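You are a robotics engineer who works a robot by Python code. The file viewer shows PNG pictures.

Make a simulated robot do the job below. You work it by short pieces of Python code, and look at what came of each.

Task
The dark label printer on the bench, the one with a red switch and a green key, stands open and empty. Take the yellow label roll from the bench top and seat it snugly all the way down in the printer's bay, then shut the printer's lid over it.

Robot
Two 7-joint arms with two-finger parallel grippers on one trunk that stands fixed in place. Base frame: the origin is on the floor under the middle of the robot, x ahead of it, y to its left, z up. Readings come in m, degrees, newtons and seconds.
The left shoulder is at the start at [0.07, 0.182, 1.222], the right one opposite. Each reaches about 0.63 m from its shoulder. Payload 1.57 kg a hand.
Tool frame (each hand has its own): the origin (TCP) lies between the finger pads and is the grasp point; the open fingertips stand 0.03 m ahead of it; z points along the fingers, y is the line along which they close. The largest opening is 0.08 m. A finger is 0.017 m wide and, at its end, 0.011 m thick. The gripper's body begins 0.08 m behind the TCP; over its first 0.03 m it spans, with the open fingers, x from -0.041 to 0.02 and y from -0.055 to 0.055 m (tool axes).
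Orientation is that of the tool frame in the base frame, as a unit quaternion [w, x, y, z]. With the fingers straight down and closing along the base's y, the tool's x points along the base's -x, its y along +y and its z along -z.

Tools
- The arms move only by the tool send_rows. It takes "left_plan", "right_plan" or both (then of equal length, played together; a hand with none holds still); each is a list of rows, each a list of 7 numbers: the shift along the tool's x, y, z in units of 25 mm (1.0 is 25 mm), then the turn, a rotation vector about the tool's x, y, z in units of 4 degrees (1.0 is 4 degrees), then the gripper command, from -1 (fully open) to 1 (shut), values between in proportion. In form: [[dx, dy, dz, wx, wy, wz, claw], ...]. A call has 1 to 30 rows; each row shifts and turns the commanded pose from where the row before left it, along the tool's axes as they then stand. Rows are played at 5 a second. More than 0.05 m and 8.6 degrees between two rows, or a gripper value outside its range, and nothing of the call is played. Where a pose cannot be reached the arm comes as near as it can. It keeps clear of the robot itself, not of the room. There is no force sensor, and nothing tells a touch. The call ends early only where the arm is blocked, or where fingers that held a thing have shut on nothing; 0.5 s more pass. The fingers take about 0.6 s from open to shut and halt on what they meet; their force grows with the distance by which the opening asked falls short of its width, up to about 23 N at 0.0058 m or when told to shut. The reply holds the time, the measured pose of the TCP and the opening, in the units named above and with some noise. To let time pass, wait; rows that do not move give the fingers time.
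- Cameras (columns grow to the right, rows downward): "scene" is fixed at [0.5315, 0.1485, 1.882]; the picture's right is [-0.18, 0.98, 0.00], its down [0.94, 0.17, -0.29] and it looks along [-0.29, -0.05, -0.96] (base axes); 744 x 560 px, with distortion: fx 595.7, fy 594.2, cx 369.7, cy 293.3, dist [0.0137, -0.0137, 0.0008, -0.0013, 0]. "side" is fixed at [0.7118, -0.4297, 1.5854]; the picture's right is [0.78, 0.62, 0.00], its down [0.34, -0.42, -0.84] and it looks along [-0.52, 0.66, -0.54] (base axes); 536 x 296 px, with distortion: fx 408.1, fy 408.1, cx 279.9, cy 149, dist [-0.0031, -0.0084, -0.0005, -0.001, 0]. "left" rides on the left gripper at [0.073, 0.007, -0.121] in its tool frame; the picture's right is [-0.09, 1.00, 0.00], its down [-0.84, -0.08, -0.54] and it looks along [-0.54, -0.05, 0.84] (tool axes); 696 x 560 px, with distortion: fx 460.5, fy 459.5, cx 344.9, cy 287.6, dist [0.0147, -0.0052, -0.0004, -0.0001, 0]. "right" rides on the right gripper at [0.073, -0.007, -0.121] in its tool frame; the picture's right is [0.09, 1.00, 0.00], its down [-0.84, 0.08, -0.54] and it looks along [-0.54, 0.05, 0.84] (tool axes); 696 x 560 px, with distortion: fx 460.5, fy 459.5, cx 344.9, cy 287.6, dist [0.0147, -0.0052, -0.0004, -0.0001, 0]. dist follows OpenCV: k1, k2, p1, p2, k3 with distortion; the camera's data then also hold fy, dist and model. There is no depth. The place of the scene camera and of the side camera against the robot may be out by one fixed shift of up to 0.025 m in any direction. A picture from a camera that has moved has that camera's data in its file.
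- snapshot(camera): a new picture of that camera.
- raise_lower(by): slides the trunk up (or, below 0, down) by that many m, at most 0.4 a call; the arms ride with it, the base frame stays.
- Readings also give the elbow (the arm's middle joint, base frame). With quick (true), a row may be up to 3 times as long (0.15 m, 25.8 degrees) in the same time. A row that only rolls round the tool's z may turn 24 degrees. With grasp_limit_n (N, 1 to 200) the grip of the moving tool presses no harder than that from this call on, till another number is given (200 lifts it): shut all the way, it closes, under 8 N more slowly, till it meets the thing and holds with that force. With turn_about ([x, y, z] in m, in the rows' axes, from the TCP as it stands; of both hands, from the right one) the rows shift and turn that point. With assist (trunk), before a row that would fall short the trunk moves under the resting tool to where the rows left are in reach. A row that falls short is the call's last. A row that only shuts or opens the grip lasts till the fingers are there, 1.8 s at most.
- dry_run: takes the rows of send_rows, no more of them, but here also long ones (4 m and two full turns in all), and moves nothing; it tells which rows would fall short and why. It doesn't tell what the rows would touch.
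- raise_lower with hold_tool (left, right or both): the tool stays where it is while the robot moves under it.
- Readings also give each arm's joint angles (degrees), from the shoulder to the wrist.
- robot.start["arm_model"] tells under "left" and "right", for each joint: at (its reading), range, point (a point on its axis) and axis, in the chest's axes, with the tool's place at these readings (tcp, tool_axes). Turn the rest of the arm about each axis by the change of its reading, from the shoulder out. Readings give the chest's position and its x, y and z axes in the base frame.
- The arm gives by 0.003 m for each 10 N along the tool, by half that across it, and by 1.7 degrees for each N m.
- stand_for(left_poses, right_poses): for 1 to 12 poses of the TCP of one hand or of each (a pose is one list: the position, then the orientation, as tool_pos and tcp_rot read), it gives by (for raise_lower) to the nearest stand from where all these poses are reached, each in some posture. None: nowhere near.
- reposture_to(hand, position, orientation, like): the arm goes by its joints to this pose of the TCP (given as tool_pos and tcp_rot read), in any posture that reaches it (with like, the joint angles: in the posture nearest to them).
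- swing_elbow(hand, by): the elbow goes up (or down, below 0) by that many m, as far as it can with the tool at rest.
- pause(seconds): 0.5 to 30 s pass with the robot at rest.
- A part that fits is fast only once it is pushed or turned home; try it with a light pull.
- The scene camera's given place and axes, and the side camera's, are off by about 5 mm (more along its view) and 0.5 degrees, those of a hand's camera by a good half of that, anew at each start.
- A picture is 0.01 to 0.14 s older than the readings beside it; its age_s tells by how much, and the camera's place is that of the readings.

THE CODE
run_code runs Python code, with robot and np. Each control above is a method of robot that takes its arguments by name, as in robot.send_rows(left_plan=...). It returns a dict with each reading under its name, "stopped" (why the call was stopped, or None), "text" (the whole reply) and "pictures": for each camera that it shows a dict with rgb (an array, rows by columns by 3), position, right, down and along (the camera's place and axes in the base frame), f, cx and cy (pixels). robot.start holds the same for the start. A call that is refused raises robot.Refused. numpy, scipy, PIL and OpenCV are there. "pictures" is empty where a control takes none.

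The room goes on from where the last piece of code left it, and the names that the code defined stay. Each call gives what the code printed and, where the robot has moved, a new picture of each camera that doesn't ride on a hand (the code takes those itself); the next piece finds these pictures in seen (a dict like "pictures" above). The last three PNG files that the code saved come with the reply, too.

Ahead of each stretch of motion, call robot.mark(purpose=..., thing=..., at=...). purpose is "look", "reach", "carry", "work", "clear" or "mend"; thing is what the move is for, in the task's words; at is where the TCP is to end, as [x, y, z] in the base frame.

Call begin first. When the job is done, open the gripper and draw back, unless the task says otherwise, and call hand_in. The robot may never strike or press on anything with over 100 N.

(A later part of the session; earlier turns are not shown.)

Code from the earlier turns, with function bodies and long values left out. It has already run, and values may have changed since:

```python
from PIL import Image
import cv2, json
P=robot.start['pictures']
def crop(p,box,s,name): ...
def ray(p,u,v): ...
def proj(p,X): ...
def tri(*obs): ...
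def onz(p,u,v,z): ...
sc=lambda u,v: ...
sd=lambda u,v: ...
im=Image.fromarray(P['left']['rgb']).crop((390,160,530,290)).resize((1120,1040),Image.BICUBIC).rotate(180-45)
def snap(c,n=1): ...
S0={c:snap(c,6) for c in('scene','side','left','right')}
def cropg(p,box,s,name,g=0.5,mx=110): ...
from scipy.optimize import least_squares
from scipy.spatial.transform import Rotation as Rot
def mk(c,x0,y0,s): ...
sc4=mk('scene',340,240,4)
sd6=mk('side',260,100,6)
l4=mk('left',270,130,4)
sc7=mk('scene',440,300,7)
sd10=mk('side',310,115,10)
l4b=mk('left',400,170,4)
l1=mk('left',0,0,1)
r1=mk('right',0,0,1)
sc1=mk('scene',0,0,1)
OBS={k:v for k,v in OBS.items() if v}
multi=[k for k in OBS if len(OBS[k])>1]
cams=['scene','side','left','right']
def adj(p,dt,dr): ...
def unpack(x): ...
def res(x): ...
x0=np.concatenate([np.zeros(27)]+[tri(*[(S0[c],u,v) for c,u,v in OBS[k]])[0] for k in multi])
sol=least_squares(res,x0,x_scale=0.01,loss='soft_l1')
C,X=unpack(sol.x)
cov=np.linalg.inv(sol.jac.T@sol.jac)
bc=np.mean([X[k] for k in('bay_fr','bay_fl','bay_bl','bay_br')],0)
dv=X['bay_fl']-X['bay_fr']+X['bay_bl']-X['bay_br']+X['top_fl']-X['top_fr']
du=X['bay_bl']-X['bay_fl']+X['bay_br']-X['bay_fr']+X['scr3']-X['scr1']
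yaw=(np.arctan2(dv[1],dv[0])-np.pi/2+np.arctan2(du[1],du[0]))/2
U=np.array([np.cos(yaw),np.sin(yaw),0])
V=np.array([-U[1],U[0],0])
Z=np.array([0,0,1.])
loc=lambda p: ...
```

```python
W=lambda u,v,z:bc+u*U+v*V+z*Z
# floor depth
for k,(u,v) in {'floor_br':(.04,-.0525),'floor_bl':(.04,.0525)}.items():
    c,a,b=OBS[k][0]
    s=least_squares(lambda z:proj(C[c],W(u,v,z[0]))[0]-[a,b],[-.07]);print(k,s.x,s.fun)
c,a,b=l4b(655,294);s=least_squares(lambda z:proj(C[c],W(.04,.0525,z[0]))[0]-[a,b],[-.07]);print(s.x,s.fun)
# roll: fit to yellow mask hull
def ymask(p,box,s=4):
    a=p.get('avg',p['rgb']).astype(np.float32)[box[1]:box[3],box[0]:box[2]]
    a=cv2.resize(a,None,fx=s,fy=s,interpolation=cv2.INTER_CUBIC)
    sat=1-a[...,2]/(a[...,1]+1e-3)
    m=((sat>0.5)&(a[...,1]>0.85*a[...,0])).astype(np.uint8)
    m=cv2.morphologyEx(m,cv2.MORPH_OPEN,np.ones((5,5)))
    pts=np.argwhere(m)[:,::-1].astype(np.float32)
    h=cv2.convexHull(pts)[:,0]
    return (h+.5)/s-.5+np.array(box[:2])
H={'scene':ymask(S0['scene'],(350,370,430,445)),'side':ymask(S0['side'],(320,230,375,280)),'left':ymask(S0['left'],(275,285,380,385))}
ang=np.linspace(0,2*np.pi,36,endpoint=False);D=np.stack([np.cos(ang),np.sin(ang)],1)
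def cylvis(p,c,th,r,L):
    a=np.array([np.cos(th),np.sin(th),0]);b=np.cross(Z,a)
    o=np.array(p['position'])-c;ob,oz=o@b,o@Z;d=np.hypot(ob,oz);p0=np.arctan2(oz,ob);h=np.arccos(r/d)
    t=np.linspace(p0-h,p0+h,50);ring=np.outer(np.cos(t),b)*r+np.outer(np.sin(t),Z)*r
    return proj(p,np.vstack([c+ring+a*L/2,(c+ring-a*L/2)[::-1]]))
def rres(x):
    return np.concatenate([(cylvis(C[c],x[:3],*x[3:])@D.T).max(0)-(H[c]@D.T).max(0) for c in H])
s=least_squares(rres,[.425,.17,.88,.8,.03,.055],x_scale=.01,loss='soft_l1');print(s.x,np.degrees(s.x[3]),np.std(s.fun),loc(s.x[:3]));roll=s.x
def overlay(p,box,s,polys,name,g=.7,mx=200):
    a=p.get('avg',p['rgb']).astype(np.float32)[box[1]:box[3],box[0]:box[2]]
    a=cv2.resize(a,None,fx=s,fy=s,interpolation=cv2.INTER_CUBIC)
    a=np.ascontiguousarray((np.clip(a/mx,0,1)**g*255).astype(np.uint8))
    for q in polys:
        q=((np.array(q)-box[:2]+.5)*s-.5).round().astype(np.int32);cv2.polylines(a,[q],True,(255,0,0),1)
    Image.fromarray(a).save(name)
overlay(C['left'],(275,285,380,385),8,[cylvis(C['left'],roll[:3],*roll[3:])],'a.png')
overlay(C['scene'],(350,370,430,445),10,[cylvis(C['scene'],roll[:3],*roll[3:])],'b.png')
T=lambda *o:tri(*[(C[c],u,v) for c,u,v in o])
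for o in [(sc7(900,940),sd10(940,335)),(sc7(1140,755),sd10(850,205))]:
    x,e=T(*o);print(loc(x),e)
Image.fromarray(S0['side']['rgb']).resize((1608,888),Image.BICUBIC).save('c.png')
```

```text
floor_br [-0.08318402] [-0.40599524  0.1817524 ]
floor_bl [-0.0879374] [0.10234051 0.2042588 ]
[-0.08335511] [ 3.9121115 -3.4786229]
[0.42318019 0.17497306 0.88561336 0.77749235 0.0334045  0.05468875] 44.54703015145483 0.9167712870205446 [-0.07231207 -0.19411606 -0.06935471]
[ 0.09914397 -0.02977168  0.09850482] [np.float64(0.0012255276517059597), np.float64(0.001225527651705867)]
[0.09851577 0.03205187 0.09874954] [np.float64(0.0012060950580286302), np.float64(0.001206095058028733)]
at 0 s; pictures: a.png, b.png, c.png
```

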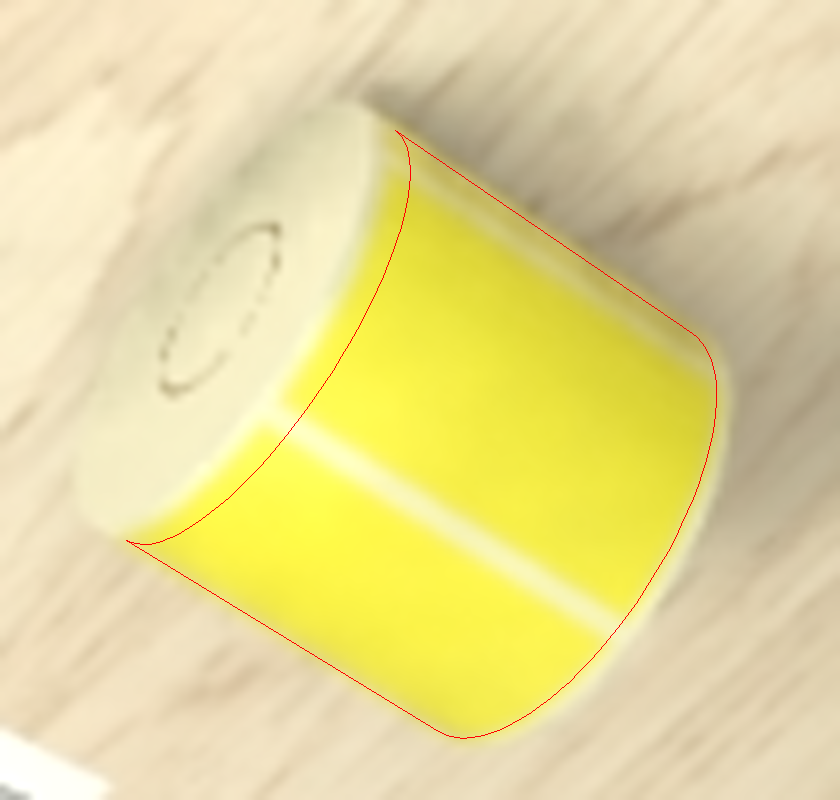

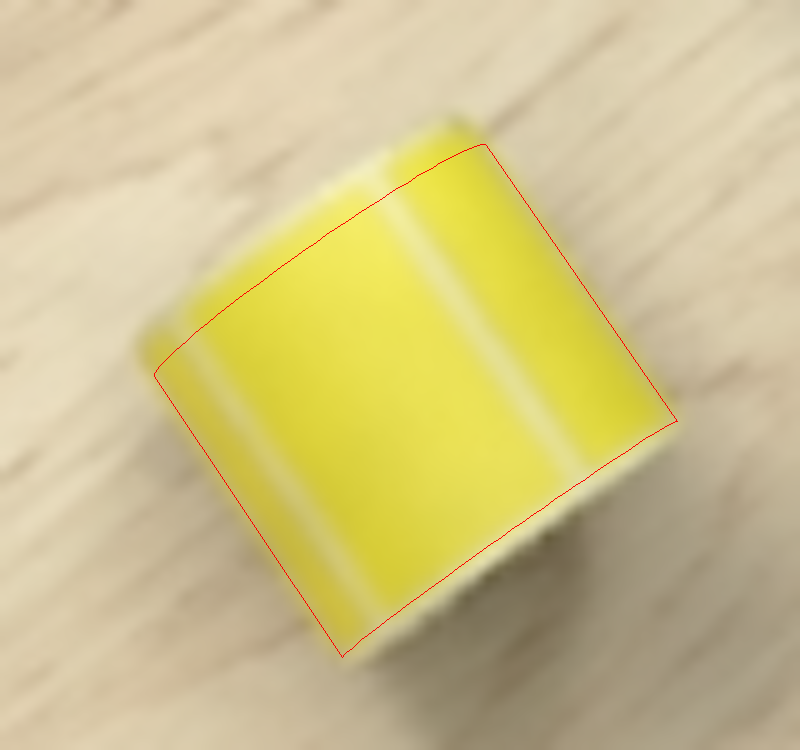

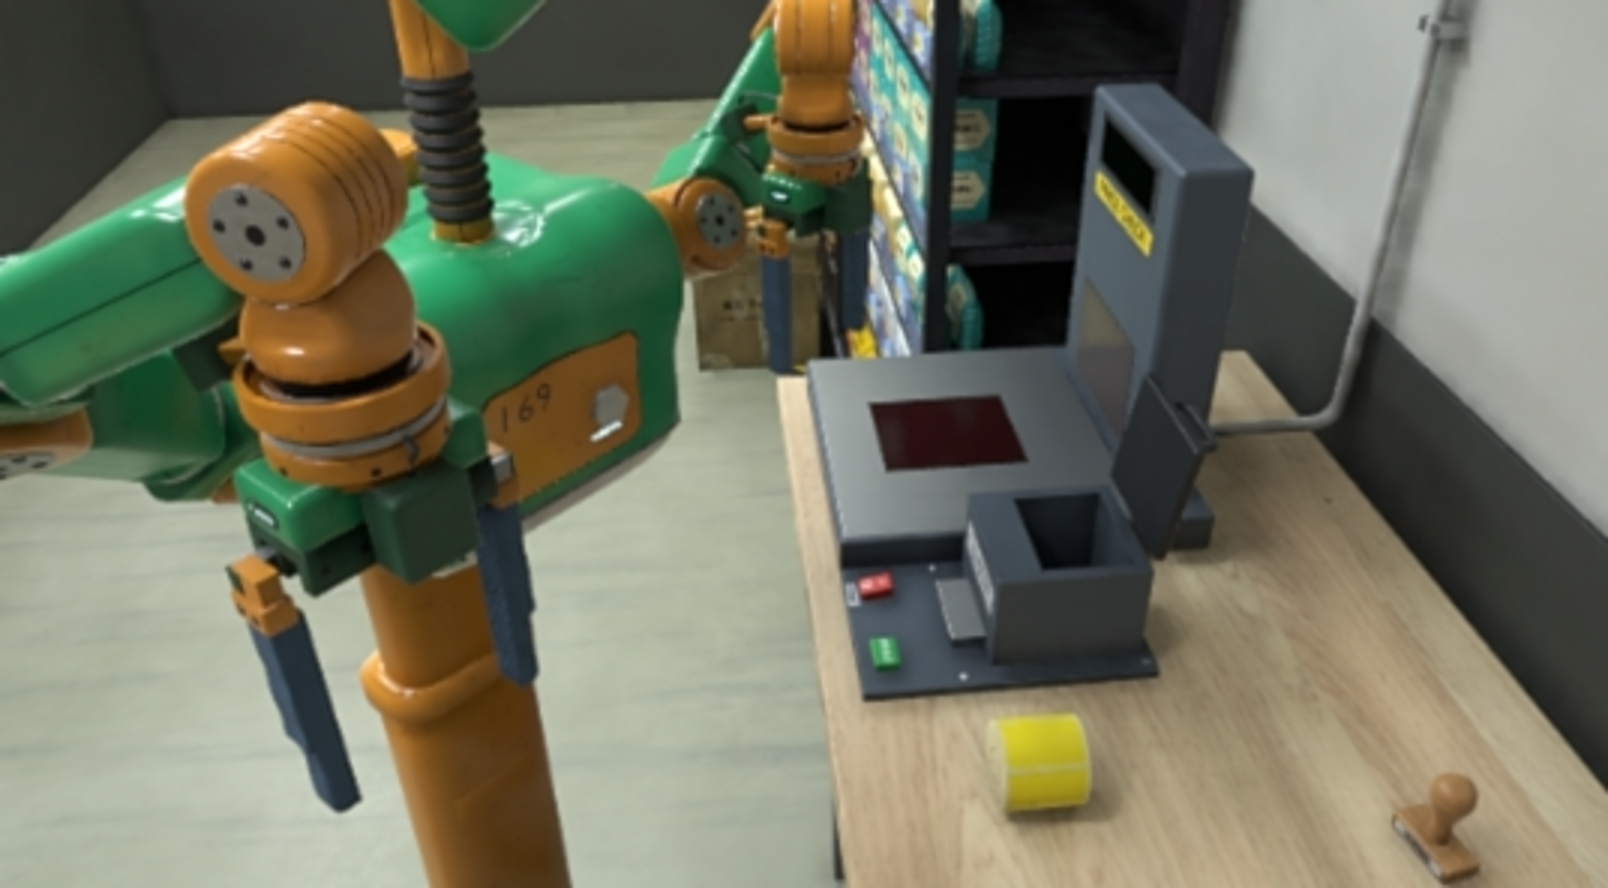

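```python
def rim(p,c,th,r,L,sgn,n=240):
    a=np.array([np.cos(th),np.sin(th),0]);b=np.cross(Z,a);t=np.linspace(0,2*np.pi,n)
    return proj(p,c+sgn*a*L/2+np.outer(np.cos(t),b)*r+np.outer(np.sin(t),Z)*r)
def dpoly(q,pt): return cv2.pointPolygonTest((q*100).astype(np.float32),(float(pt[0]*100),float(pt[1]*100)),True)/100
def dpoly(q,pt):
    a=q;b=np.roll(q,-1,0);d=b-a;t=np.clip(((pt-a)*d).sum(1)/((d*d).sum(1)+1e-12),0,1);e=a+t[:,None]*d-pt;n=np.hypot(*e.T);i=n.argmin()
    return n[i]*np.sign(d[i,0]*e[i,1]-d[i,1]*e[i,0]+1e-15)
l8=mk('left',275,285,8);s10=mk('scene',350,370,10)
RO=[(-1,l8(*q)) for q in[(350,97),(372,160),(335,285),(258,403),(180,495),(115,535),(75,490)]]+[(1,l8(*q)) for q in[(731,400),(703,520),(634,642),(550,717),(475,743)]]+[(0,l8(*q)) for q in[(400,125),(690,322),(140,552),(430,727)]]
RO+=[(-1,s10(*q)) for q in[(420,128),(300,205),(165,308)]]+[(1,s10(*q)) for q in[(650,450),(530,538),(390,642)]]+[(0,s10(*q)) for q in[(490,148),(660,393),(160,385),(330,640)]]
def rres(x):
    r=[]
    for sg,(c,u,v) in RO:
        q=cylvis(C[c],x[:3],*x[3:]) if sg==0 else rim(C[c],x[:3],*x[3:],sg)
        r.append(dpoly(q,np.array([u,v])))
    c,u,v=l8(220,310);r+=list(proj(C[c],x[:3]-np.array([np.cos(x[3]),np.sin(x[3]),0])*x[5]/2)[0]-[u,v])
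    return r
s=least_squares(rres,[.422,.174,.885,.78,.034,.063],x_scale=.01);roll=s.x;print(s.x.round(4),np.degrees(s.x[3]),np.round(s.fun,1),loc(s.x[:3]))
sd3=mk('side',0,0,3)
print('tower base corners',[loc(T(a,b)[0]).round(3) for a,b in[(sc7(1250,958),sd10(945,570))]])
for q in[(1120,580),(1215,712)]:
    c,u,v=sc4(*q);print(loc(onz(C[c],u,v,.897)).round(3))
def onv(p,u,v,vv):
    o,d=ray(p,u,v);return o+d*(vv-(o-bc)@V)/(d@V)
vt=loc(onz(C[c],u,v,.897))[1]
for q in[(1185,175),(1252,170)]:
    c,u,v=sd3(*q);print(loc(onv(C[c],u,v,vt)).round(3))

# motion helpers
def q2R(q): return Rot.from_quat([q[1],q[2],q[3],q[0]])
def R2q(R): x=R.as_quat();return [x[3],x[0],x[1],x[2]]
RD=Rot.from_matrix(np.diag([-1.,1,-1]))
def Rdown(yawdeg,tilt=0): # tilt>0: fingers point away from the robot, along +U
    return Rot.from_rotvec(-V*np.radians(tilt))*Rot.from_rotvec(Z*np.radians(yawdeg))*RD
gw=lambda w:float(np.clip(1-2*w/0.08,-1,1))
def rows_from(p,R,poses):
    out=[]
    for q,S,g in poses:
        out.append([*map(float,R.inv().apply(q-p)/.025),*map(float,np.degrees((R.inv()*S).as_rotvec())/4),float(g)]);p,R=q,S
    return out
def ease(n):
    t=np.arange(1,n+1)/n;return t*t*(3-2*t)
def bez(ctrl,t):
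    c=np.array(ctrl,float)
    while len(c)>1:c=c[:-1]*(1-t)+c[1:]*t
    return c[0]
def slerp(A,B,t): return A*Rot.from_rotvec((A.inv()*B).as_rotvec()*t)
st=robot.start
cp,cR=np.array(st['left_tool_pos']),q2R(st['left_tcp_rot'])
YAW=np.degrees(yaw)
rc=roll[:3]
for y in(YAW-90,):
    Rg=Rdown(y)
    poses=[(rc+[0,0,.10],Rg,-1),(rc+[0,0,.008],Rg,-1),(rc+[0,0,.14],Rg,-1),(W(0,0,.07),Rdown(YAW),-1),(W(0,0,-.043),Rdown(YAW),-1),(W(0,0,.1),Rdown(YAW),-1),(W(0.03,0,.17),Rdown(YAW+60),-1),(W(0.09,0,.16),Rdown(YAW+90,10),-1),(W(0.095,0,.12),Rdown(YAW+90,10),-1),(W(-.05,0,.05),Rdown(YAW+90,20),-1)]
    print(robot.dry_run(left_plan=rows_from(cp,cR,poses)))
```

```text
[0.4218 0.174  0.8857 0.7931 0.034  0.0629] 45.44330787407378 [ 0.3 -0.3  0.4 -0.1  0.5  0.8  0.1 -0.3  0.1  0.4 -0.3 -0.6  0.4 -0.1
 -0.2  0.  -0.2 -0.3 -0.4 -0.   0.2  0.1 -0.1 -0.6 -0.5  0.1  0.3 -0. ] [-0.07398177 -0.19381311 -0.06929425]
tower base corners [array([ 0.17 ,  0.083, -0.059])]
[ 0.109  0.14  -0.058]
[ 0.171  0.136 -0.058]
[0.109 0.136 0.265]
[0.168 0.136 0.267]
{'stopped': None, 'text': 'left hand would fall short: row 1, 2, 3, 4 (row 1: joint 1, 7 at its end (1 is at the shoulder); short by 0.039 m and 6.0 degrees; another posture of the arm reaches the last pose; with assist the robot looks for a place from which the rows are in reach)', 'left hand would fall short': 'row 1, 2, 3, 4 (row 1: joint 1, 7 at its end (1 is at the shoulder); short by 0.039 m and 6.0 degrees; another posture of the arm reaches the last pose; with assist the robot looks for a place from which the rows are in reach)', 'pictures': {}}
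at 0 s; pictures: scene, side
```

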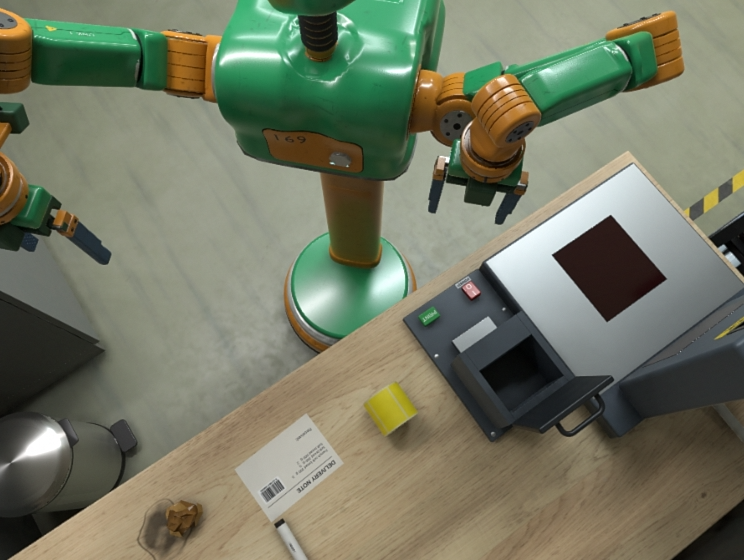

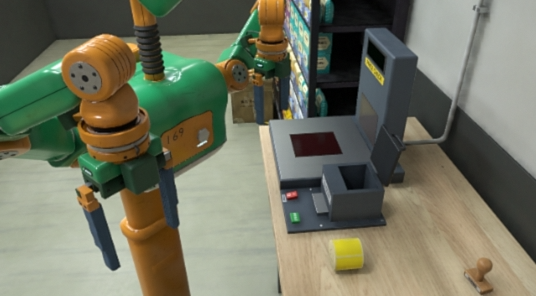

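```python
Rg=Rdown(YAW+90)
poses=[(rc+[0,0,.10],Rg,-1),(rc+[0,0,.008],Rg,-1),(rc+[0,0,.14],Rg,-1),(W(0,0,.07),Rdown(YAW),-1),(W(0,0,-.045),Rdown(YAW),-1),(W(0,0,.1),Rdown(YAW),-1),(W(0.03,0,.17),Rdown(YAW+60),-1),(W(0.09,0,.16),Rdown(YAW+90,10),-1),(W(0.095,0,.12),Rdown(YAW+90,10),-1),(W(0.0,0,.12),Rdown(YAW+90,15),-1),(W(-.05,0,.05),Rdown(YAW+90,20),-1)]
print(robot.dry_run(left_plan=rows_from(cp,cR,poses))['text'])
M=st['arm_model']['left'];chest=np.array(st['chest position'])
def fk(q):
    R=Rot.identity();t=np.zeros(3);pts=[]
    for i in range(7):
        p=np.array(M['point'][i]);a=np.array(M['axis'][i]);pts.append(R.apply(p)+t+chest)
        Ri=Rot.from_rotvec(a/np.linalg.norm(a)*np.radians(q[i]-M['at'][i]))
        t=R.apply(p-Ri.apply(p))+t;R=R*Ri
    return R.apply(M['tcp'])+t+chest,R*Rot.from_matrix(np.array(M['tool_axes']).T),np.array(pts)
rng=np.array(M['range'])
def ik(p,R,q0):
    def f(q):
        a,B,_=fk(q);return np.concatenate([(a-p)*1000,np.degrees((B.inv()*R).as_rotvec())*3,(q-q0)*0.02])
    s=least_squares(f,np.clip(q0,rng[:,0]+.1,rng[:,1]-.1),bounds=(rng[:,0],rng[:,1]));return s.x,np.linalg.norm(s.fun[:6])
q=np.array(st['left_joint angles']);p0,R0=cp,cR
for p,R,g in poses:
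    for t in np.linspace(.2,1,5): q,e=ik(p0+(p-p0)*t,slerp(R0,R,t),q)
    p0,R0=p,R;print(q.round(0),round(e,2),loc(fk(q)[2][3]).round(3))
```

```text
left hand would fall short: row 1, 2, 3 (row 1: joint 1, 2 at its end (1 is at the shoulder); short by 0.02 m and 8.0 degrees; another posture of the arm reaches the last pose; with assist the robot looks for a place from which the rows are in reach)
[-66. 147.  45.  87. -66.  59.  -5.] 13.68 [-0.116  0.006  0.33 ]
[-66. 147.  27.  98. -71.  31.   0.] 54.47 [-0.113  0.011  0.325]
[-66. 147.  54.  82. -66.  71.  -6.] 4.66 [-0.117  0.005  0.333]
[ -56.  105.   52.   92.  -82.   85. -122.] 0.01 [-0.125  0.159  0.295]
[ -66.  119.   24.   85.  -70.   48. -126.] 0.02 [-0.108  0.114  0.294]
[ -31.  114.   22.   91.  -69.   79. -126.] 0.0 [-0.133  0.15   0.339]
[-31. 127.  21.  69. -55.  88. -80.] 0.0 [-0.136  0.116  0.374]
[-40. 131.  19.  57. -55.  77. -57.] 0.0 [-0.127  0.092  0.367]
[-45. 129.  19.  60. -55.  70. -56.] 0.0 [-0.12   0.093  0.353]
[ -8. 126.  -3. 110. -74.  61. -23.] 0.01 [-0.165  0.157  0.388]
[ -14.  122.  -10.  134. -107.   53.   12.] 0.01 [-0.153  0.158  0.371]
at 0 s; pictures: scene, side
```

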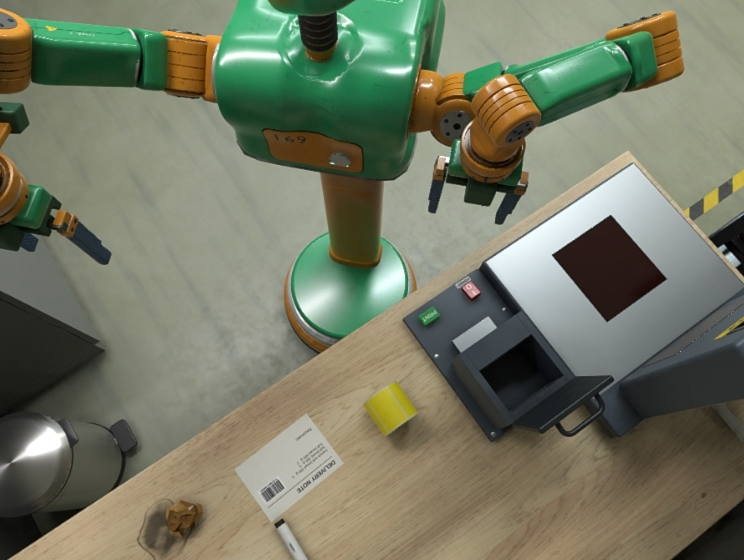

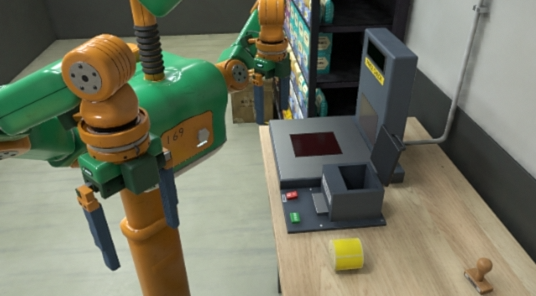

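```python
rs=np.random.RandomState(0)
q00=np.array(st['left_joint angles'])
for y in(YAW-90,YAW+90):
    sols=[]
    for i in range(40):
        q,e=ik(rc+[0,0,.13],Rdown(y),rs.uniform(rng[:,0],rng[:,1]))
        if e<.5: sols.append(q)
    print('yaw',y)
    for q in sorted(sols,key=lambda q:q[0]):
        path=np.array([fk(q00+(q-q00)*t)[0] for t in np.linspace(0,1,21)])
        print(q.round(0),'elbow',fk(q)[2][3].round(2),'margin',np.minimum(q-rng[:,0],rng[:,1]-q).min().round(0),'len',np.linalg.norm(np.diff(path,axis=0),axis=1).sum().round(2),path[10].round(2),path[15].round(2))
```

```text
yaw -45.22938785697721
[  65.   28.  -45.   79.   59. -115.   -9.] elbow [0.26 0.27 1.15] margin 0.0 len 1.13 [0.45 0.28 1.43] [0.56 0.3  1.18]
[  65.   28.  -45.   79.   59. -115.   -9.] elbow [0.26 0.27 1.15] margin 0.0 len 1.13 [0.45 0.28 1.43] [0.56 0.3  1.18]
[  65.   28.  -45.   79.   59. -115.   -9.] elbow [0.26 0.27 1.15] margin 0.0 len 1.13 [0.45 0.28 1.43] [0.56 0.3  1.18]
[  65.   28.  -45.   79.   59. -115.   -9.] elbow [0.26 0.27 1.15] margin 0.0 len 1.13 [0.45 0.28 1.43] [0.56 0.3  1.18]
[  65.   28.  -45.   79.   59. -115.   -9.] elbow [0.26 0.27 1.15] margin 0.0 len 1.13 [0.45 0.28 1.43] [0.56 0.3  1.18]
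[  76.   34.  -65.   79.   75. -104.   -4.] elbow [0.26 0.29 1.18] margin 11.0 len 1.07 [0.46 0.26 1.41] [0.56 0.26 1.17]
[ 109.   32. -122.   79.  111.  -74.   -6.] elbow [0.26 0.28 1.28] margin 25.0 len 0.96 [0.45 0.18 1.37] [0.54 0.13 1.14]
[ 114.   30. -130.   79.  -63.   69.  172.] elbow [0.26 0.27 1.29] margin 0.0 len 0.38 [0.3  0.15 1.13] [0.35 0.11 1.05]
[ 118.   26. -139.   79.  -55.   64.  169.] elbow [0.26 0.26 1.3 ] margin 3.0 len 0.41 [0.3  0.13 1.13] [0.34 0.09 1.05]
[ 122.   22. -147.   79.  -46.   60.  165.] elbow [0.26 0.25 1.31] margin 0.0 len 0.44 [0.29 0.11 1.14] [0.33 0.07 1.05]
[ 122.   22. -147.   79.  -46.   60.  165.] elbow [0.26 0.25 1.31] margin 0.0 len 0.44 [0.29 0.11 1.14] [0.33 0.07 1.05]
yaw 134.7706121430228
[  65.   28.  -45.   79. -121.  115.   -9.] elbow [0.26 0.27 1.15] margin 0.0 len 0.35 [0.33 0.26 1.12] [0.39 0.23 1.06]
[  65.   28.  -45.   79. -121.  115.   -9.] elbow [0.26 0.27 1.15] margin 0.0 len 0.35 [0.33 0.26 1.12] [0.39 0.23 1.06]
[  65.   28.  -45.   79.   59. -115.  171.] elbow [0.26 0.27 1.15] margin 0.0 len 1.13 [0.45 0.28 1.43] [0.56 0.3  1.18]
[  65.   28.  -45.   79.   59. -115.  171.] elbow [0.26 0.27 1.15] margin 0.0 len 1.13 [0.45 0.28 1.43] [0.56 0.3  1.18]
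[  65.   28.  -45.   79.   59. -115.  171.] elbow [0.26 0.27 1.15] margin 0.0 len 1.13 [0.45 0.28 1.43] [0.56 0.3  1.18]
[ 101.   36. -106.   79.  -80.   82.   -4.] elbow [0.26 0.29 1.25] margin 33.0 len 0.33 [0.31 0.19 1.12] [0.36 0.15 1.06]
[ 113.   30. -129.   79.  117.  -69.  172.] elbow [0.26 0.27 1.29] margin 0.0 len 0.96 [0.45 0.17 1.36] [0.54 0.11 1.13]
[ 113.   30. -129.   79.  117.  -69.  172.] elbow [0.26 0.27 1.29] margin 0.0 len 0.96 [0.45 0.17 1.36] [0.54 0.11 1.13]
[ 114.   30. -129.   79.  117.  -69.  172.] elbow [0.26 0.27 1.29] margin 0.0 len 0.96 [0.45 0.17 1.36] [0.54 0.11 1.13]
[ 114.   30. -129.   79.  117.  -69.  172.] elbow [0.26 0.27 1.29] margin 0.0 len 0.96 [0.45 0.17 1.36] [0.54 0.11 1.13]
[ 122.   22. -147.   79.  134.  -60.  165.] elbow [0.26 0.25 1.31] margin 0.0 len 0.97 [0.45 0.14 1.35] [0.51 0.06 1.1 ]
at 0 s; pictures: none, as the robot has not moved
```

```python
like=np.array([101,36,-106,79,-80,82,-4.])
pre=rc+[0,0,.115]
q1,e=ik(pre,Rg,like);print(q1.round(1),e)
for t in np.linspace(0,1,11):
    p,R,pts=fk(q00+(q1-q00)*t);print(loc(p).round(3),R.apply([0,0,1]).round(2),pts[3].round(2))
q=q1;p0,R0=pre,Rg
for p,R,g in poses:
    for t in np.linspace(.2,1,5): q,e=ik(p0+(p-p0)*t,slerp(R0,R,t),q)
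    p0,R0=p,R;print(q.round(0),round(e,2),loc(fk(q)[2][3]).round(3))
```

```text
[  98.4   35.5 -106.8   79.2  -80.8   79.8   -3.4] 0.0004933429643649451
[-0.222  0.015  0.211] [ 0. -0. -1.] [0.04 0.37 1.33]
[-0.203 -0.008  0.213] [ 0.06 -0.21 -0.98] [0.04 0.38 1.3 ]
[-0.182 -0.029  0.21 ] [ 0.09 -0.38 -0.92] [0.06 0.39 1.27]
[-0.163 -0.053  0.2  ] [ 0.1  -0.51 -0.86] [0.08 0.4  1.24]
[-0.148 -0.079  0.183] [ 0.08 -0.58 -0.81] [0.1  0.4  1.22]
[-0.14  -0.108  0.161] [ 0.04 -0.62 -0.79] [0.13 0.39 1.21]
[-0.136 -0.137  0.134] [-0.01 -0.6  -0.8 ] [0.16 0.38 1.2 ]
[-0.134 -0.161  0.105] [-0.06 -0.53 -0.84] [0.19 0.36 1.2 ]
[-0.127 -0.179  0.077] [-0.08 -0.41 -0.91] [0.22 0.34 1.21]
[-0.108 -0.19   0.055] [-0.07 -0.23 -0.97] [0.24 0.32 1.22]
[-0.074 -0.194  0.046] [-0.  0. -1.] [0.26 0.29 1.24]
[  96.   35. -108.   79.  -82.   78.   -3.] 0.0 [-0.108  0.002  0.281]
[  83.   30. -111.   69.  -87.   65.   -6.] 0.0 [-0.115 -0.014  0.233]
[ 102.   36. -106.   79.  -79.   83.   -4.] 0.0 [-0.109  0.005  0.299]
[ 106.   78. -106.   92.  -87.   90. -122.] 0.01 [-0.124  0.16   0.279]
[  88.   72. -114.   85.  -88.   64. -122.] 0.0 [-0.116  0.141  0.254]
[ 110.   77. -103.   91.  -85.   96. -122.] 0.0 [-0.124  0.159  0.286]
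[ 118.   66. -101.   69.  -85.  108.  -73.] 0.0 [-0.115  0.125  0.314]
[ 115.   61. -102.   57.  -92.   97.  -51.] 0.0 [-0.11   0.108  0.314]
[ 109.   63. -104.   59.  -91.   90.  -50.] 0.0 [-0.108  0.112  0.299]
[ 115.   84. -102.  110.  -97.   96.  -20.] 0.0 [-0.137  0.181  0.281]
[ 105.   91. -111.  134. -114.   85.   -0.] 0.0 [-0.151  0.2    0.263]
at 0 s; pictures: none, as the robot has not moved
```

```python
robot.mark(purpose='reach',thing='yellow label roll',at=[float(v) for v in rc+[0,0,.008]])
r=robot.reposture_to(hand='left',position=[float(v) for v in pre],orientation=[float(v) for v in R2q(Rg)],like=[float(v) for v in q1])
print(r['text'])
def upd(r):
    global cp,cR,last
    last=r;cp,cR=np.array(r['left_tool_pos']),q2R(r['left_tcp_rot'])
upd(r)
L1=snap('left',4)
overlay(L1,(0,0,696,560),2,[rim(L1,roll[:3],*roll[3:],1),rim(L1,roll[:3],*roll[3:],-1),proj(L1,np.array([X[k] for k in('bay_fr','bay_fl','bay_bl','bay_br')]))],'a.png',1,255)
```

```text
clock: 3.9
left_tool_pos: [0.4211, 0.1725, 1.0013]
left_tcp_rot: [0.0, 0.923, -0.385, 0.0]
left_width: 0.0797
left_joint angles: [97.4, 36.4, -104.8, 80.9, -82.5, 80.7, -2.1]
left_elbow: [0.2573, 0.2954, 1.2408]
right_tool_pos: [0.346, -0.2525, 1.2357]
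right_tcp_rot: [0.0, -0.001, 1.0, 0.0]
right_width: 0.0801
right_joint angles: [142.2, 45.5, -111.8, 75.2, -59.5, 115.3, -150.4]
right_elbow: [0.1787, -0.3231, 1.3498]
trunk travel left (down, up): [-0.859, 0.081]
chest position: [0.0039, -0.0007, 1.2225]
chest axes: [[1.0, 0.0, -0.0029], [0.0, 1.0, 0.0003], [0.0029, -0.0003, 1.0]]
at 4 s; pictures: scene, side, a.png
```

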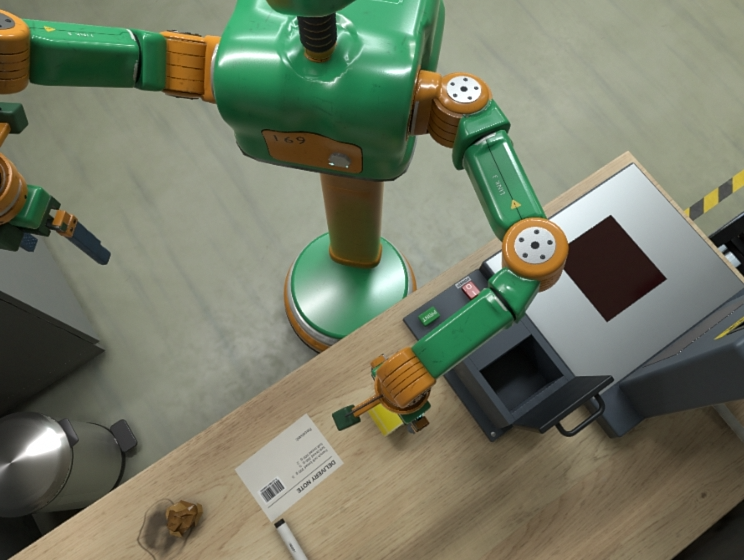

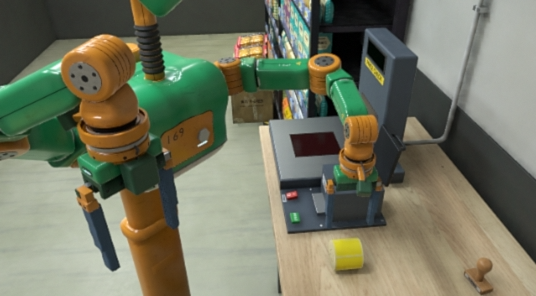

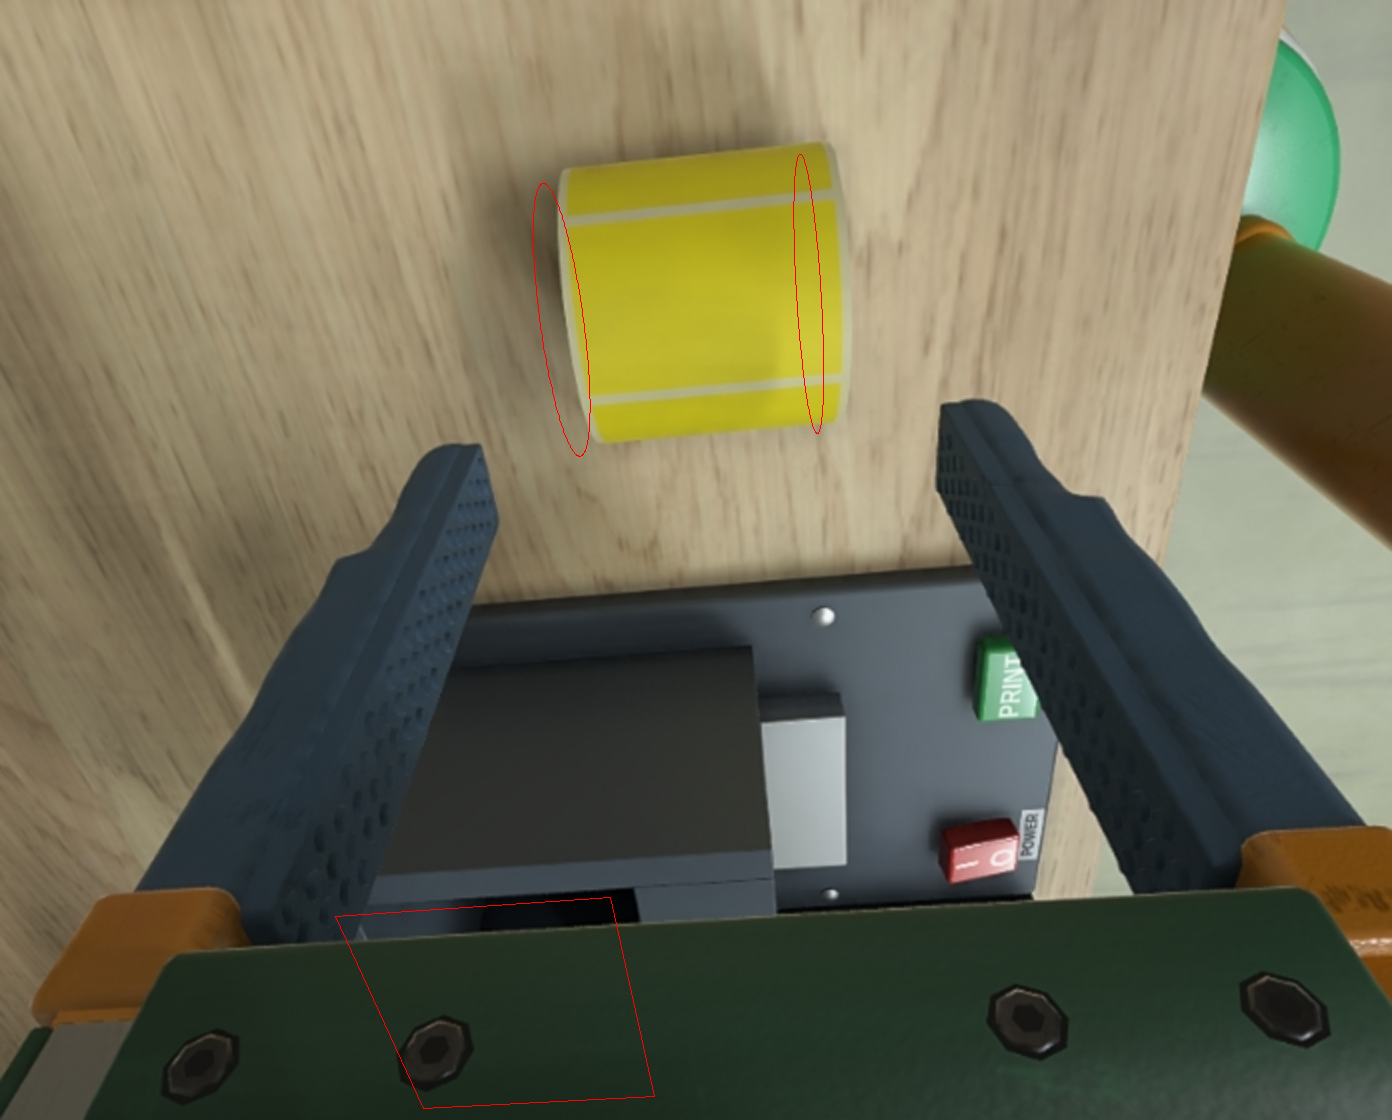

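```python
PIC={'scene':S0['scene'],'side':S0['side'],'left':S0['left'],'right':S0['right'],'L1':L1}
POSE={'left':(np.array(st['left_tool_pos']),q2R(st['left_tcp_rot'])),'L1':(cp.copy(),cR)}
a2=mk('L1',0,0,2)
for k,q in {'scr1':(823,616),'scr2':(830,894),'top_fr':(771,850),'bay_fr':(635,888),'tray_r':(845,715),'tray_l':(847,864)}.items(): OBS[k].append(a2(*q))
RO+=[(1,a2(*q)) for q in[(558,210),(563,290),(580,385)]]+[(-1,a2(*q)) for q in[(843,195),(852,280),(851,375)]]+[(0,a2(*q)) for q in[(580,167),(815,142),(615,442),(830,422)]]
FING=[(a2(482,444),a2(941,404),.0798,.03),(a2(499,520),a2(936,485),.0798,None)]
# camera pose in tool frame
def camR(p): return np.array([p['right'],p['down'],p['along']]).T
ct=cR.inv().apply(L1['position']-cp);cRt=cR.inv().as_matrix()@camR(L1);print(ct,cRt.T)
TOOLCAM=dict(L1);TOOLCAM.update(position=ct,right=cRt[:,0],down=cRt[:,1],along=cRt[:,2])
def adjc(p,m): # mount error given in camera axes
    Rm=camR(p);return adj(p,Rm@m[:3],Rm@m[3:])
def BA(verbose=True):
    global C,X,roll,mount,bc,U,V,yaw,YAW,TC
    multi=[k for k in OBS if len(OBS[k])>1];hp=[k for k in PIC if k not in('scene','side','right')]
    n0=27+6*len(hp);n1=n0+3*len(multi)
    def un(x):
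        C={'scene':adj(PIC['scene'],x[:3]+x[3:6],x[6:9]),'side':adj(PIC['side'],x[:3]+x[9:12],x[12:15]),'right':adjc(PIC['right'],x[21:27])}
        for i,k in enumerate(hp): C[k]=adjc(PIC[k],x[15:21]+x[27+6*i:33+6*i])
        return C,{k:x[n0+3*i:n0+3*i+3] for i,k in enumerate(multi)},x[n1:n1+6],x[n1+6:].reshape(-1,2)
    def f(x):
        C,X,ro,fg=un(x);r=[x[:3]/.012]
        for i in range(4):
            s=1 if i<2 else .55
            r+=[x[3+6*i:6+6*i]/(.004*s),x[6+6*i:9+6*i]/(np.radians(.4)*s)]
        for i in range(len(hp)): r+=[x[27+6*i:30+6*i]/.0004,x[30+6*i:33+6*i]/np.radians(.08)]
        for c in C:
            o=[(X[k],u,v) for k in multi for cc,u,v in OBS[k] if cc==c]
            if o: r.append(((proj(C[c],np.array([a[0] for a in o]))-np.array([a[1:] for a in o]))/(.5 if c in('scene','side') else .7)).ravel())
        for grp in[('bay_fr','bay_fl','bay_bl','bay_br','top_fr','top_fl','top_br'),('scr1','scr2','scr3')]:
            zs=np.array([X[k][2] for k in grp]);r.append((zs-zs.mean())/.0003)
        cache={}
        for sg,(c,u,v) in RO:
            if (sg,c) not in cache: cache[sg,c]=cylvis(C[c],ro[:3],*ro[3:]) if sg==0 else rim(C[c],ro[:3],*ro[3:],sg,100)
            r.append([dpoly(cache[sg,c],np.array([u,v]))/.7])
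        tc=adjc(TOOLCAM,x[15:21])
        for (a,b,w,z),(fx,fz) in zip(FING,fg):
            r.append(((proj(tc,np.array([[fx,-w/2,fz],[fx,w/2,fz]]))-[a[1:],b[1:]])/.7).ravel())
            if z: r.append([(fz-z)/.002])
        return np.concatenate(r)
    x0=np.concatenate([np.zeros(n0)]+[X[k] if k in X else tri(*[(PIC[c],u,v) for c,u,v in OBS[k]])[0] for k in multi]+[roll]+[[0,.03]]*len(FING))
    if 'xprev' in globals(): x0[:27]=xprev[:27]
    s=least_squares(f,x0,x_scale=.01,loss='soft_l1',f_scale=2,max_nfev=40);globals()['xprev']=s.x
    C,X,roll,fg=un(s.x);mount=s.x[15:21];TC=adjc(TOOLCAM,mount)
    bc=np.mean([X[k] for k in('bay_fr','bay_fl','bay_bl','bay_br')],0)
    dv=X['bay_fl']-X['bay_fr']+X['bay_bl']-X['bay_br']+X['top_fl']-X['top_fr']+X['scr2']-X['scr1'];du=X['bay_bl']-X['bay_fl']+X['bay_br']-X['bay_fr']+X['scr3']-X['scr1']
    yaw=(np.arctan2(dv[1],dv[0])-np.pi/2+np.arctan2(du[1],du[0]))/2;YAW=np.degrees(yaw)
    U=np.array([np.cos(yaw),np.sin(yaw),0]);V=np.array([-U[1],U[0],0])
    print('cost',s.cost,len(s.fun),'max',np.abs(s.fun).max(),'\n',s.x[:3].round(4),'\n',s.x[3:27].reshape(4,6).round(4),'\nfing',fg.round(4),'\nroll',roll.round(4),np.degrees(roll[3]),'\nbay',bc.round(4),YAW)
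    print('sd',np.sqrt(np.diag(np.linalg.pinv(s.jac.T@s.jac)))[[n0,n0+1,n0+2,n1,n1+1,n1+2]].round(4))
    if verbose:
        for k in multi: print(k,loc(X[k]).round(4))
roll[:3]+=-U*.006-V*.003
BA()
```

```text
[ 0.07123945  0.00664757 -0.1214    ] [[-9.22962764e-02  9.95722174e-01  7.00000000e-04]
 [-8.35697426e-01 -7.71081158e-02 -5.43800000e-01]
 [-5.41477677e-01 -5.07758335e-02  8.39200000e-01]]
cost 22.89608277410082 218 max 1.6270444437398777 
 [-0.0011 -0.0024 -0.0026] 
 [[ 0.0001  0.0005 -0.0022  0.009   0.001  -0.0008]
 [-0.0003 -0.0007  0.0018  0.0018  0.0004 -0.0011]
 [-0.0036 -0.0001  0.001  -0.0018 -0.0002  0.0009]
 [-0.001  -0.0011  0.0008  0.0017 -0.0012 -0.0037]] 
fing [[ 0.0059  0.028 ]
 [-0.0094  0.0275]] 
roll [0.4212 0.1705 0.8852 0.7891 0.0338 0.0631] 45.21313032480289 
bay [0.3374 0.3598 0.9542] 44.805104075125605
sd [0.0007 0.0007 0.002  0.0007 0.0007 0.0024]
bay_fr [-0.04   -0.0525  0.0001]
bay_fl [-0.0397  0.0521 -0.    ]
bay_bl [ 0.0404  0.0522 -0.    ]
bay_br [ 0.0392 -0.0519  0.    ]
top_fr [-0.0785 -0.0639 -0.0001]
top_fl [-0.0788  0.0643 -0.0001]
top_br [ 0.0516 -0.064  -0.0001]
scr1 [-0.1041 -0.0744 -0.0909]
scr2 [-0.1045  0.0741 -0.0909]
scr3 [ 0.0546 -0.0746 -0.0909]
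green [-0.1685 -0.0447 -0.0805]
tray_r [-0.1093 -0.0397 -0.0785]
tray_l [-0.1094  0.0391 -0.0779]
plate_fr [-0.1911 -0.0837 -0.0945]
note1 [-0.1493 -0.3127 -0.1063]
note2 [-0.0471 -0.3059 -0.1025]
lid_r [ 0.0714 -0.0627  0.1142]
lid_l [0.0711 0.0641 0.1122]
lidb_r [ 0.0495 -0.0621  0.0138]
lidb_l [0.0523 0.0637 0.0114]
win_fr [-0.132   0.1937 -0.0584]
win_br [ 0.0149  0.1927 -0.0557]
at 4 s; pictures: none, as the robot has not moved
```

```python
def onx(p,u,v,x):
    o,d=ray(p,u,v);return o+d*(x-o[0])/d[0]
for q in[(941,404),(1005,410),(1045,470),(1070,493),(1103,498),(1170,590),(1215,660),(1270,720),(1360,825),(425,455),(395,510),(368,548),(336,562),(285,660),(200,790),(140,888)]:
    _,u,v=a2(*q);print(q,onx(TC,u,v,.006).round(4),onx(TC,u,v,.002).round(4))
print('floor',[least_squares(lambda z:proj(C[OBS[k][0][0]],W(u,v,z[0]))[0]-OBS[k][0][1:],[-.07]).x for k,(u,v) in {'floor_br':(.04,-.0522),'floor_bl':(.04,.0522)}.items()])
```

```text
(941, 404) [0.006  0.0399 0.0278] [0.002  0.0422 0.0369]
(1005, 410) [0.006  0.0494 0.023 ] [0.002  0.0522 0.0318]
(1045, 470) [0.006  0.0489 0.0009] [0.002  0.0517 0.0083]
(1070, 493) [ 0.006   0.05   -0.0065] [0.002  0.0529 0.0005]
(1103, 498) [ 0.006   0.0537 -0.0086] [ 0.002   0.0568 -0.0017]
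(1170, 590) [ 0.006   0.0531 -0.0311] [ 0.002   0.0561 -0.0256]
(1215, 660) [ 0.006   0.0521 -0.0442] [ 0.002   0.0551 -0.0395]
(1270, 720) [ 0.006   0.0529 -0.0535] [ 0.002   0.0559 -0.0494]
(1360, 825) [ 0.006   0.0535 -0.0666] [ 0.002   0.0566 -0.0633]
(425, 455) [ 0.006  -0.0493  0.025 ] [ 0.002  -0.0525  0.034 ]
(395, 510) [ 0.006  -0.0492  0.0053] [ 0.002  -0.0524  0.013 ]
(368, 548) [ 0.006  -0.0501 -0.0059] [ 0.002  -0.0534  0.0011]
(336, 562) [ 0.006  -0.0538 -0.0092] [ 0.002  -0.0573 -0.0024]
(285, 660) [ 0.006  -0.0527 -0.0318] [ 0.002  -0.0561 -0.0264]
(200, 790) [ 0.006  -0.0535 -0.0532] [ 0.002  -0.0569 -0.049 ]
(140, 888) [ 0.006  -0.0535 -0.0653] [ 0.002  -0.057  -0.0619]
floor [array([-0.08261146]), array([-0.0873243])]
at 4 s; pictures: none, as the robot has not moved
```

```python
rc=roll[:3].copy();Rg=Rdown(np.degrees(roll[3])+90)
gp=rc+[0,0,.010]
poses=[(bez([cp,gp+[0,0,.07],gp+[0,0,.035],gp],t),slerp(cR,Rg,min(1,2*t)),-1) for t in ease(7)]
rows=rows_from(cp,cR,poses)+[[0,0,0,0,0,0,1]]
d=robot.dry_run(left_plan=rows);print(d['text'])
if 'would fall short' not in d['text'] or 'no row' in d['text'].lower():
    robot.mark(purpose='reach',thing='yellow label roll',at=[float(v) for v in gp])
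    r=robot.send_rows(left_plan=rows);upd(r);print(r['text'],gp)
    L2=snap('left',3);L2c=adjc(L2,mount)
    overlay(L2c,(0,0,696,560),2,[rim(L2c,roll[:3],*roll[3:],1),rim(L2c,roll[:3],*roll[3:],-1)],'a.png',1,255)
```

```text
every row is in reach
clock: 6.7
left_tool_pos: [0.4231, 0.1708, 0.8942]
left_tcp_rot: [-0.002, 0.925, -0.381, -0.002]
left_width: 0.0638
left_joint angles: [81.5, 30.7, -108.3, 70.7, -89.8, 66.4, -3.6]
left_elbow: [0.2696, 0.2752, 1.1843]
right_tool_pos: [0.3463, -0.2524, 1.2356]
right_tcp_rot: [0.0, -0.001, 1.0, 0.0]
right_width: 0.0801
right_joint angles: [142.2, 45.5, -111.8, 75.2, -59.5, 115.3, -150.4]
right_elbow: [0.1787, -0.3231, 1.3498]
left joints allow a turn about the tool's z of: [160.0, -170.0]
trunk travel left (down, up): [-0.859, 0.081]
chest position: [0.0043, -0.0006, 1.2224]
chest axes: [[1.0, 0.0, -0.0032], [0.0, 1.0, 0.0003], [0.0032, -0.0003, 1.0]] [0.42124995 0.17054185 0.89523747]
at 7 s; pictures: scene, side, a.png
```

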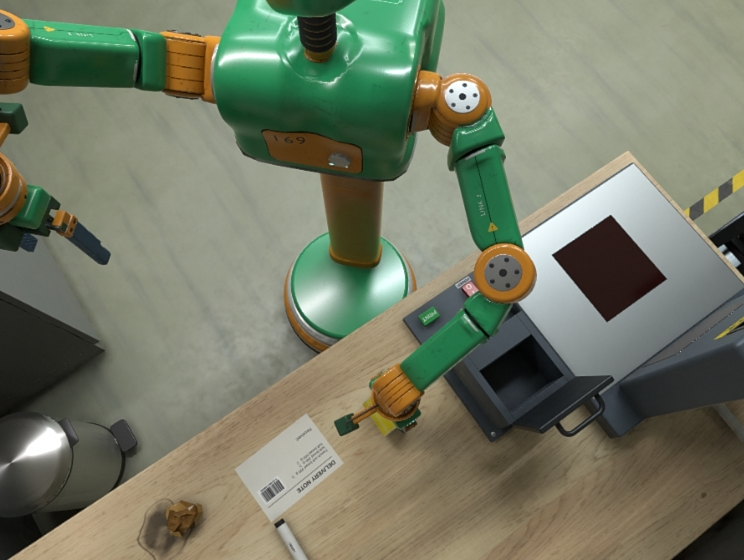

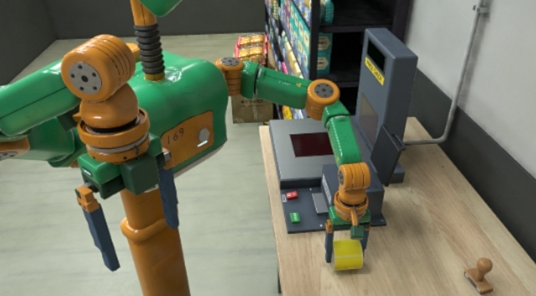

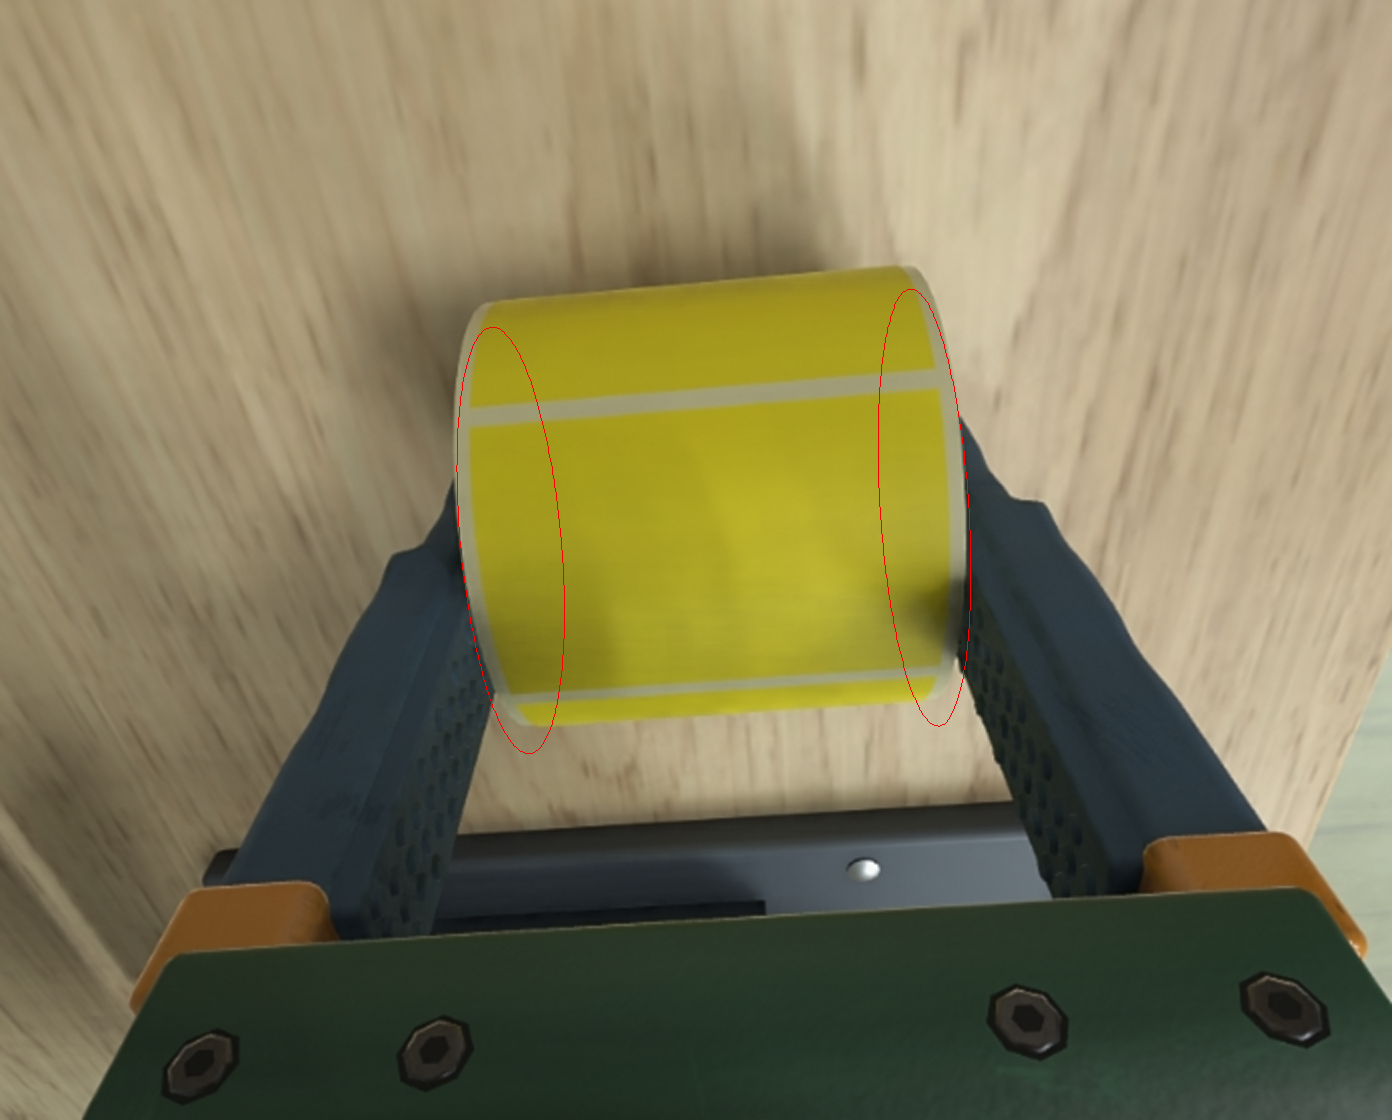

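```python
print(proj(L2c,X['scr1'])*2,'obs 863,869')
print(cR.inv().apply(L2['position']-cp),(cR.inv().as_matrix()@camR(L2)).T)
b2=mk('L2',0,0,2)
RH=[(1,b2(*q)) for q in[(468,325),(456,410),(458,510),(472,610),(497,690)]]+[(-1,b2(*q)) for q in[(932,292),(953,378),(966,500),(965,590),(954,665)]]+[(0,b2(*q)) for q in[(500,301),(700,282),(890,265),(540,726),(720,714),(915,702)]]
def fit_in_hand(RH):
    t=np.linspace(0,2*np.pi,200)
    def rimT(x,sg): return proj(TC,np.stack([x[0]+x[3]*np.cos(t),x[1]-sg*.032+0*t,x[2]+x[3]*np.sin(t)],1))
    def f(x):
        hull=cv2.convexHull(np.vstack([rimT(x,1),rimT(x,-1)]).astype(np.float32),returnPoints=False)[:,0];al=np.vstack([rimT(x,1),rimT(x,-1)])[hull]
        return [dpoly(al if sg==0 else rimT(x,sg),np.array(q[1:])) for sg,q in RH]
    s=least_squares(f,[.003,0,.01,.034],x_scale=.01);return s.x,np.round(s.fun,1)
ih,e=fit_in_hand(RH);print(ih.round(4),e, cp+cR.apply(ih[:3]),roll)
s2=snap('side',4)
a=np.hstack([S0['side']['rgb'][225:285,315:380],s2['rgb'][225:285,315:380]]);Image.fromarray(a).resize((1300,600),Image.BICUBIC).save('a.png')
```

```text
[[867.60597988 885.07896705]] obs 863,869
[ 0.0725265   0.0075945  -0.12059702] [[-0.09092613  0.99581867 -0.00109058]
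 [-0.83840461 -0.07711294 -0.53956461]
 [-0.53741612 -0.04805158  0.84202317]]
[-0.001   0.0001  0.0123  0.0343] [ 0.2 -0.4  0.   0.3 -0.2 -0.2  0.1 -0.3 -0.   0.5  0.1  0.1 -0.3 -0.4
 -0.1  0.7] [0.42229948 0.17153826 0.88186179] [0.42124995 0.17054185 0.88523747 0.78911799 0.03380627 0.06309868]
at 7 s; pictures: a.png
```

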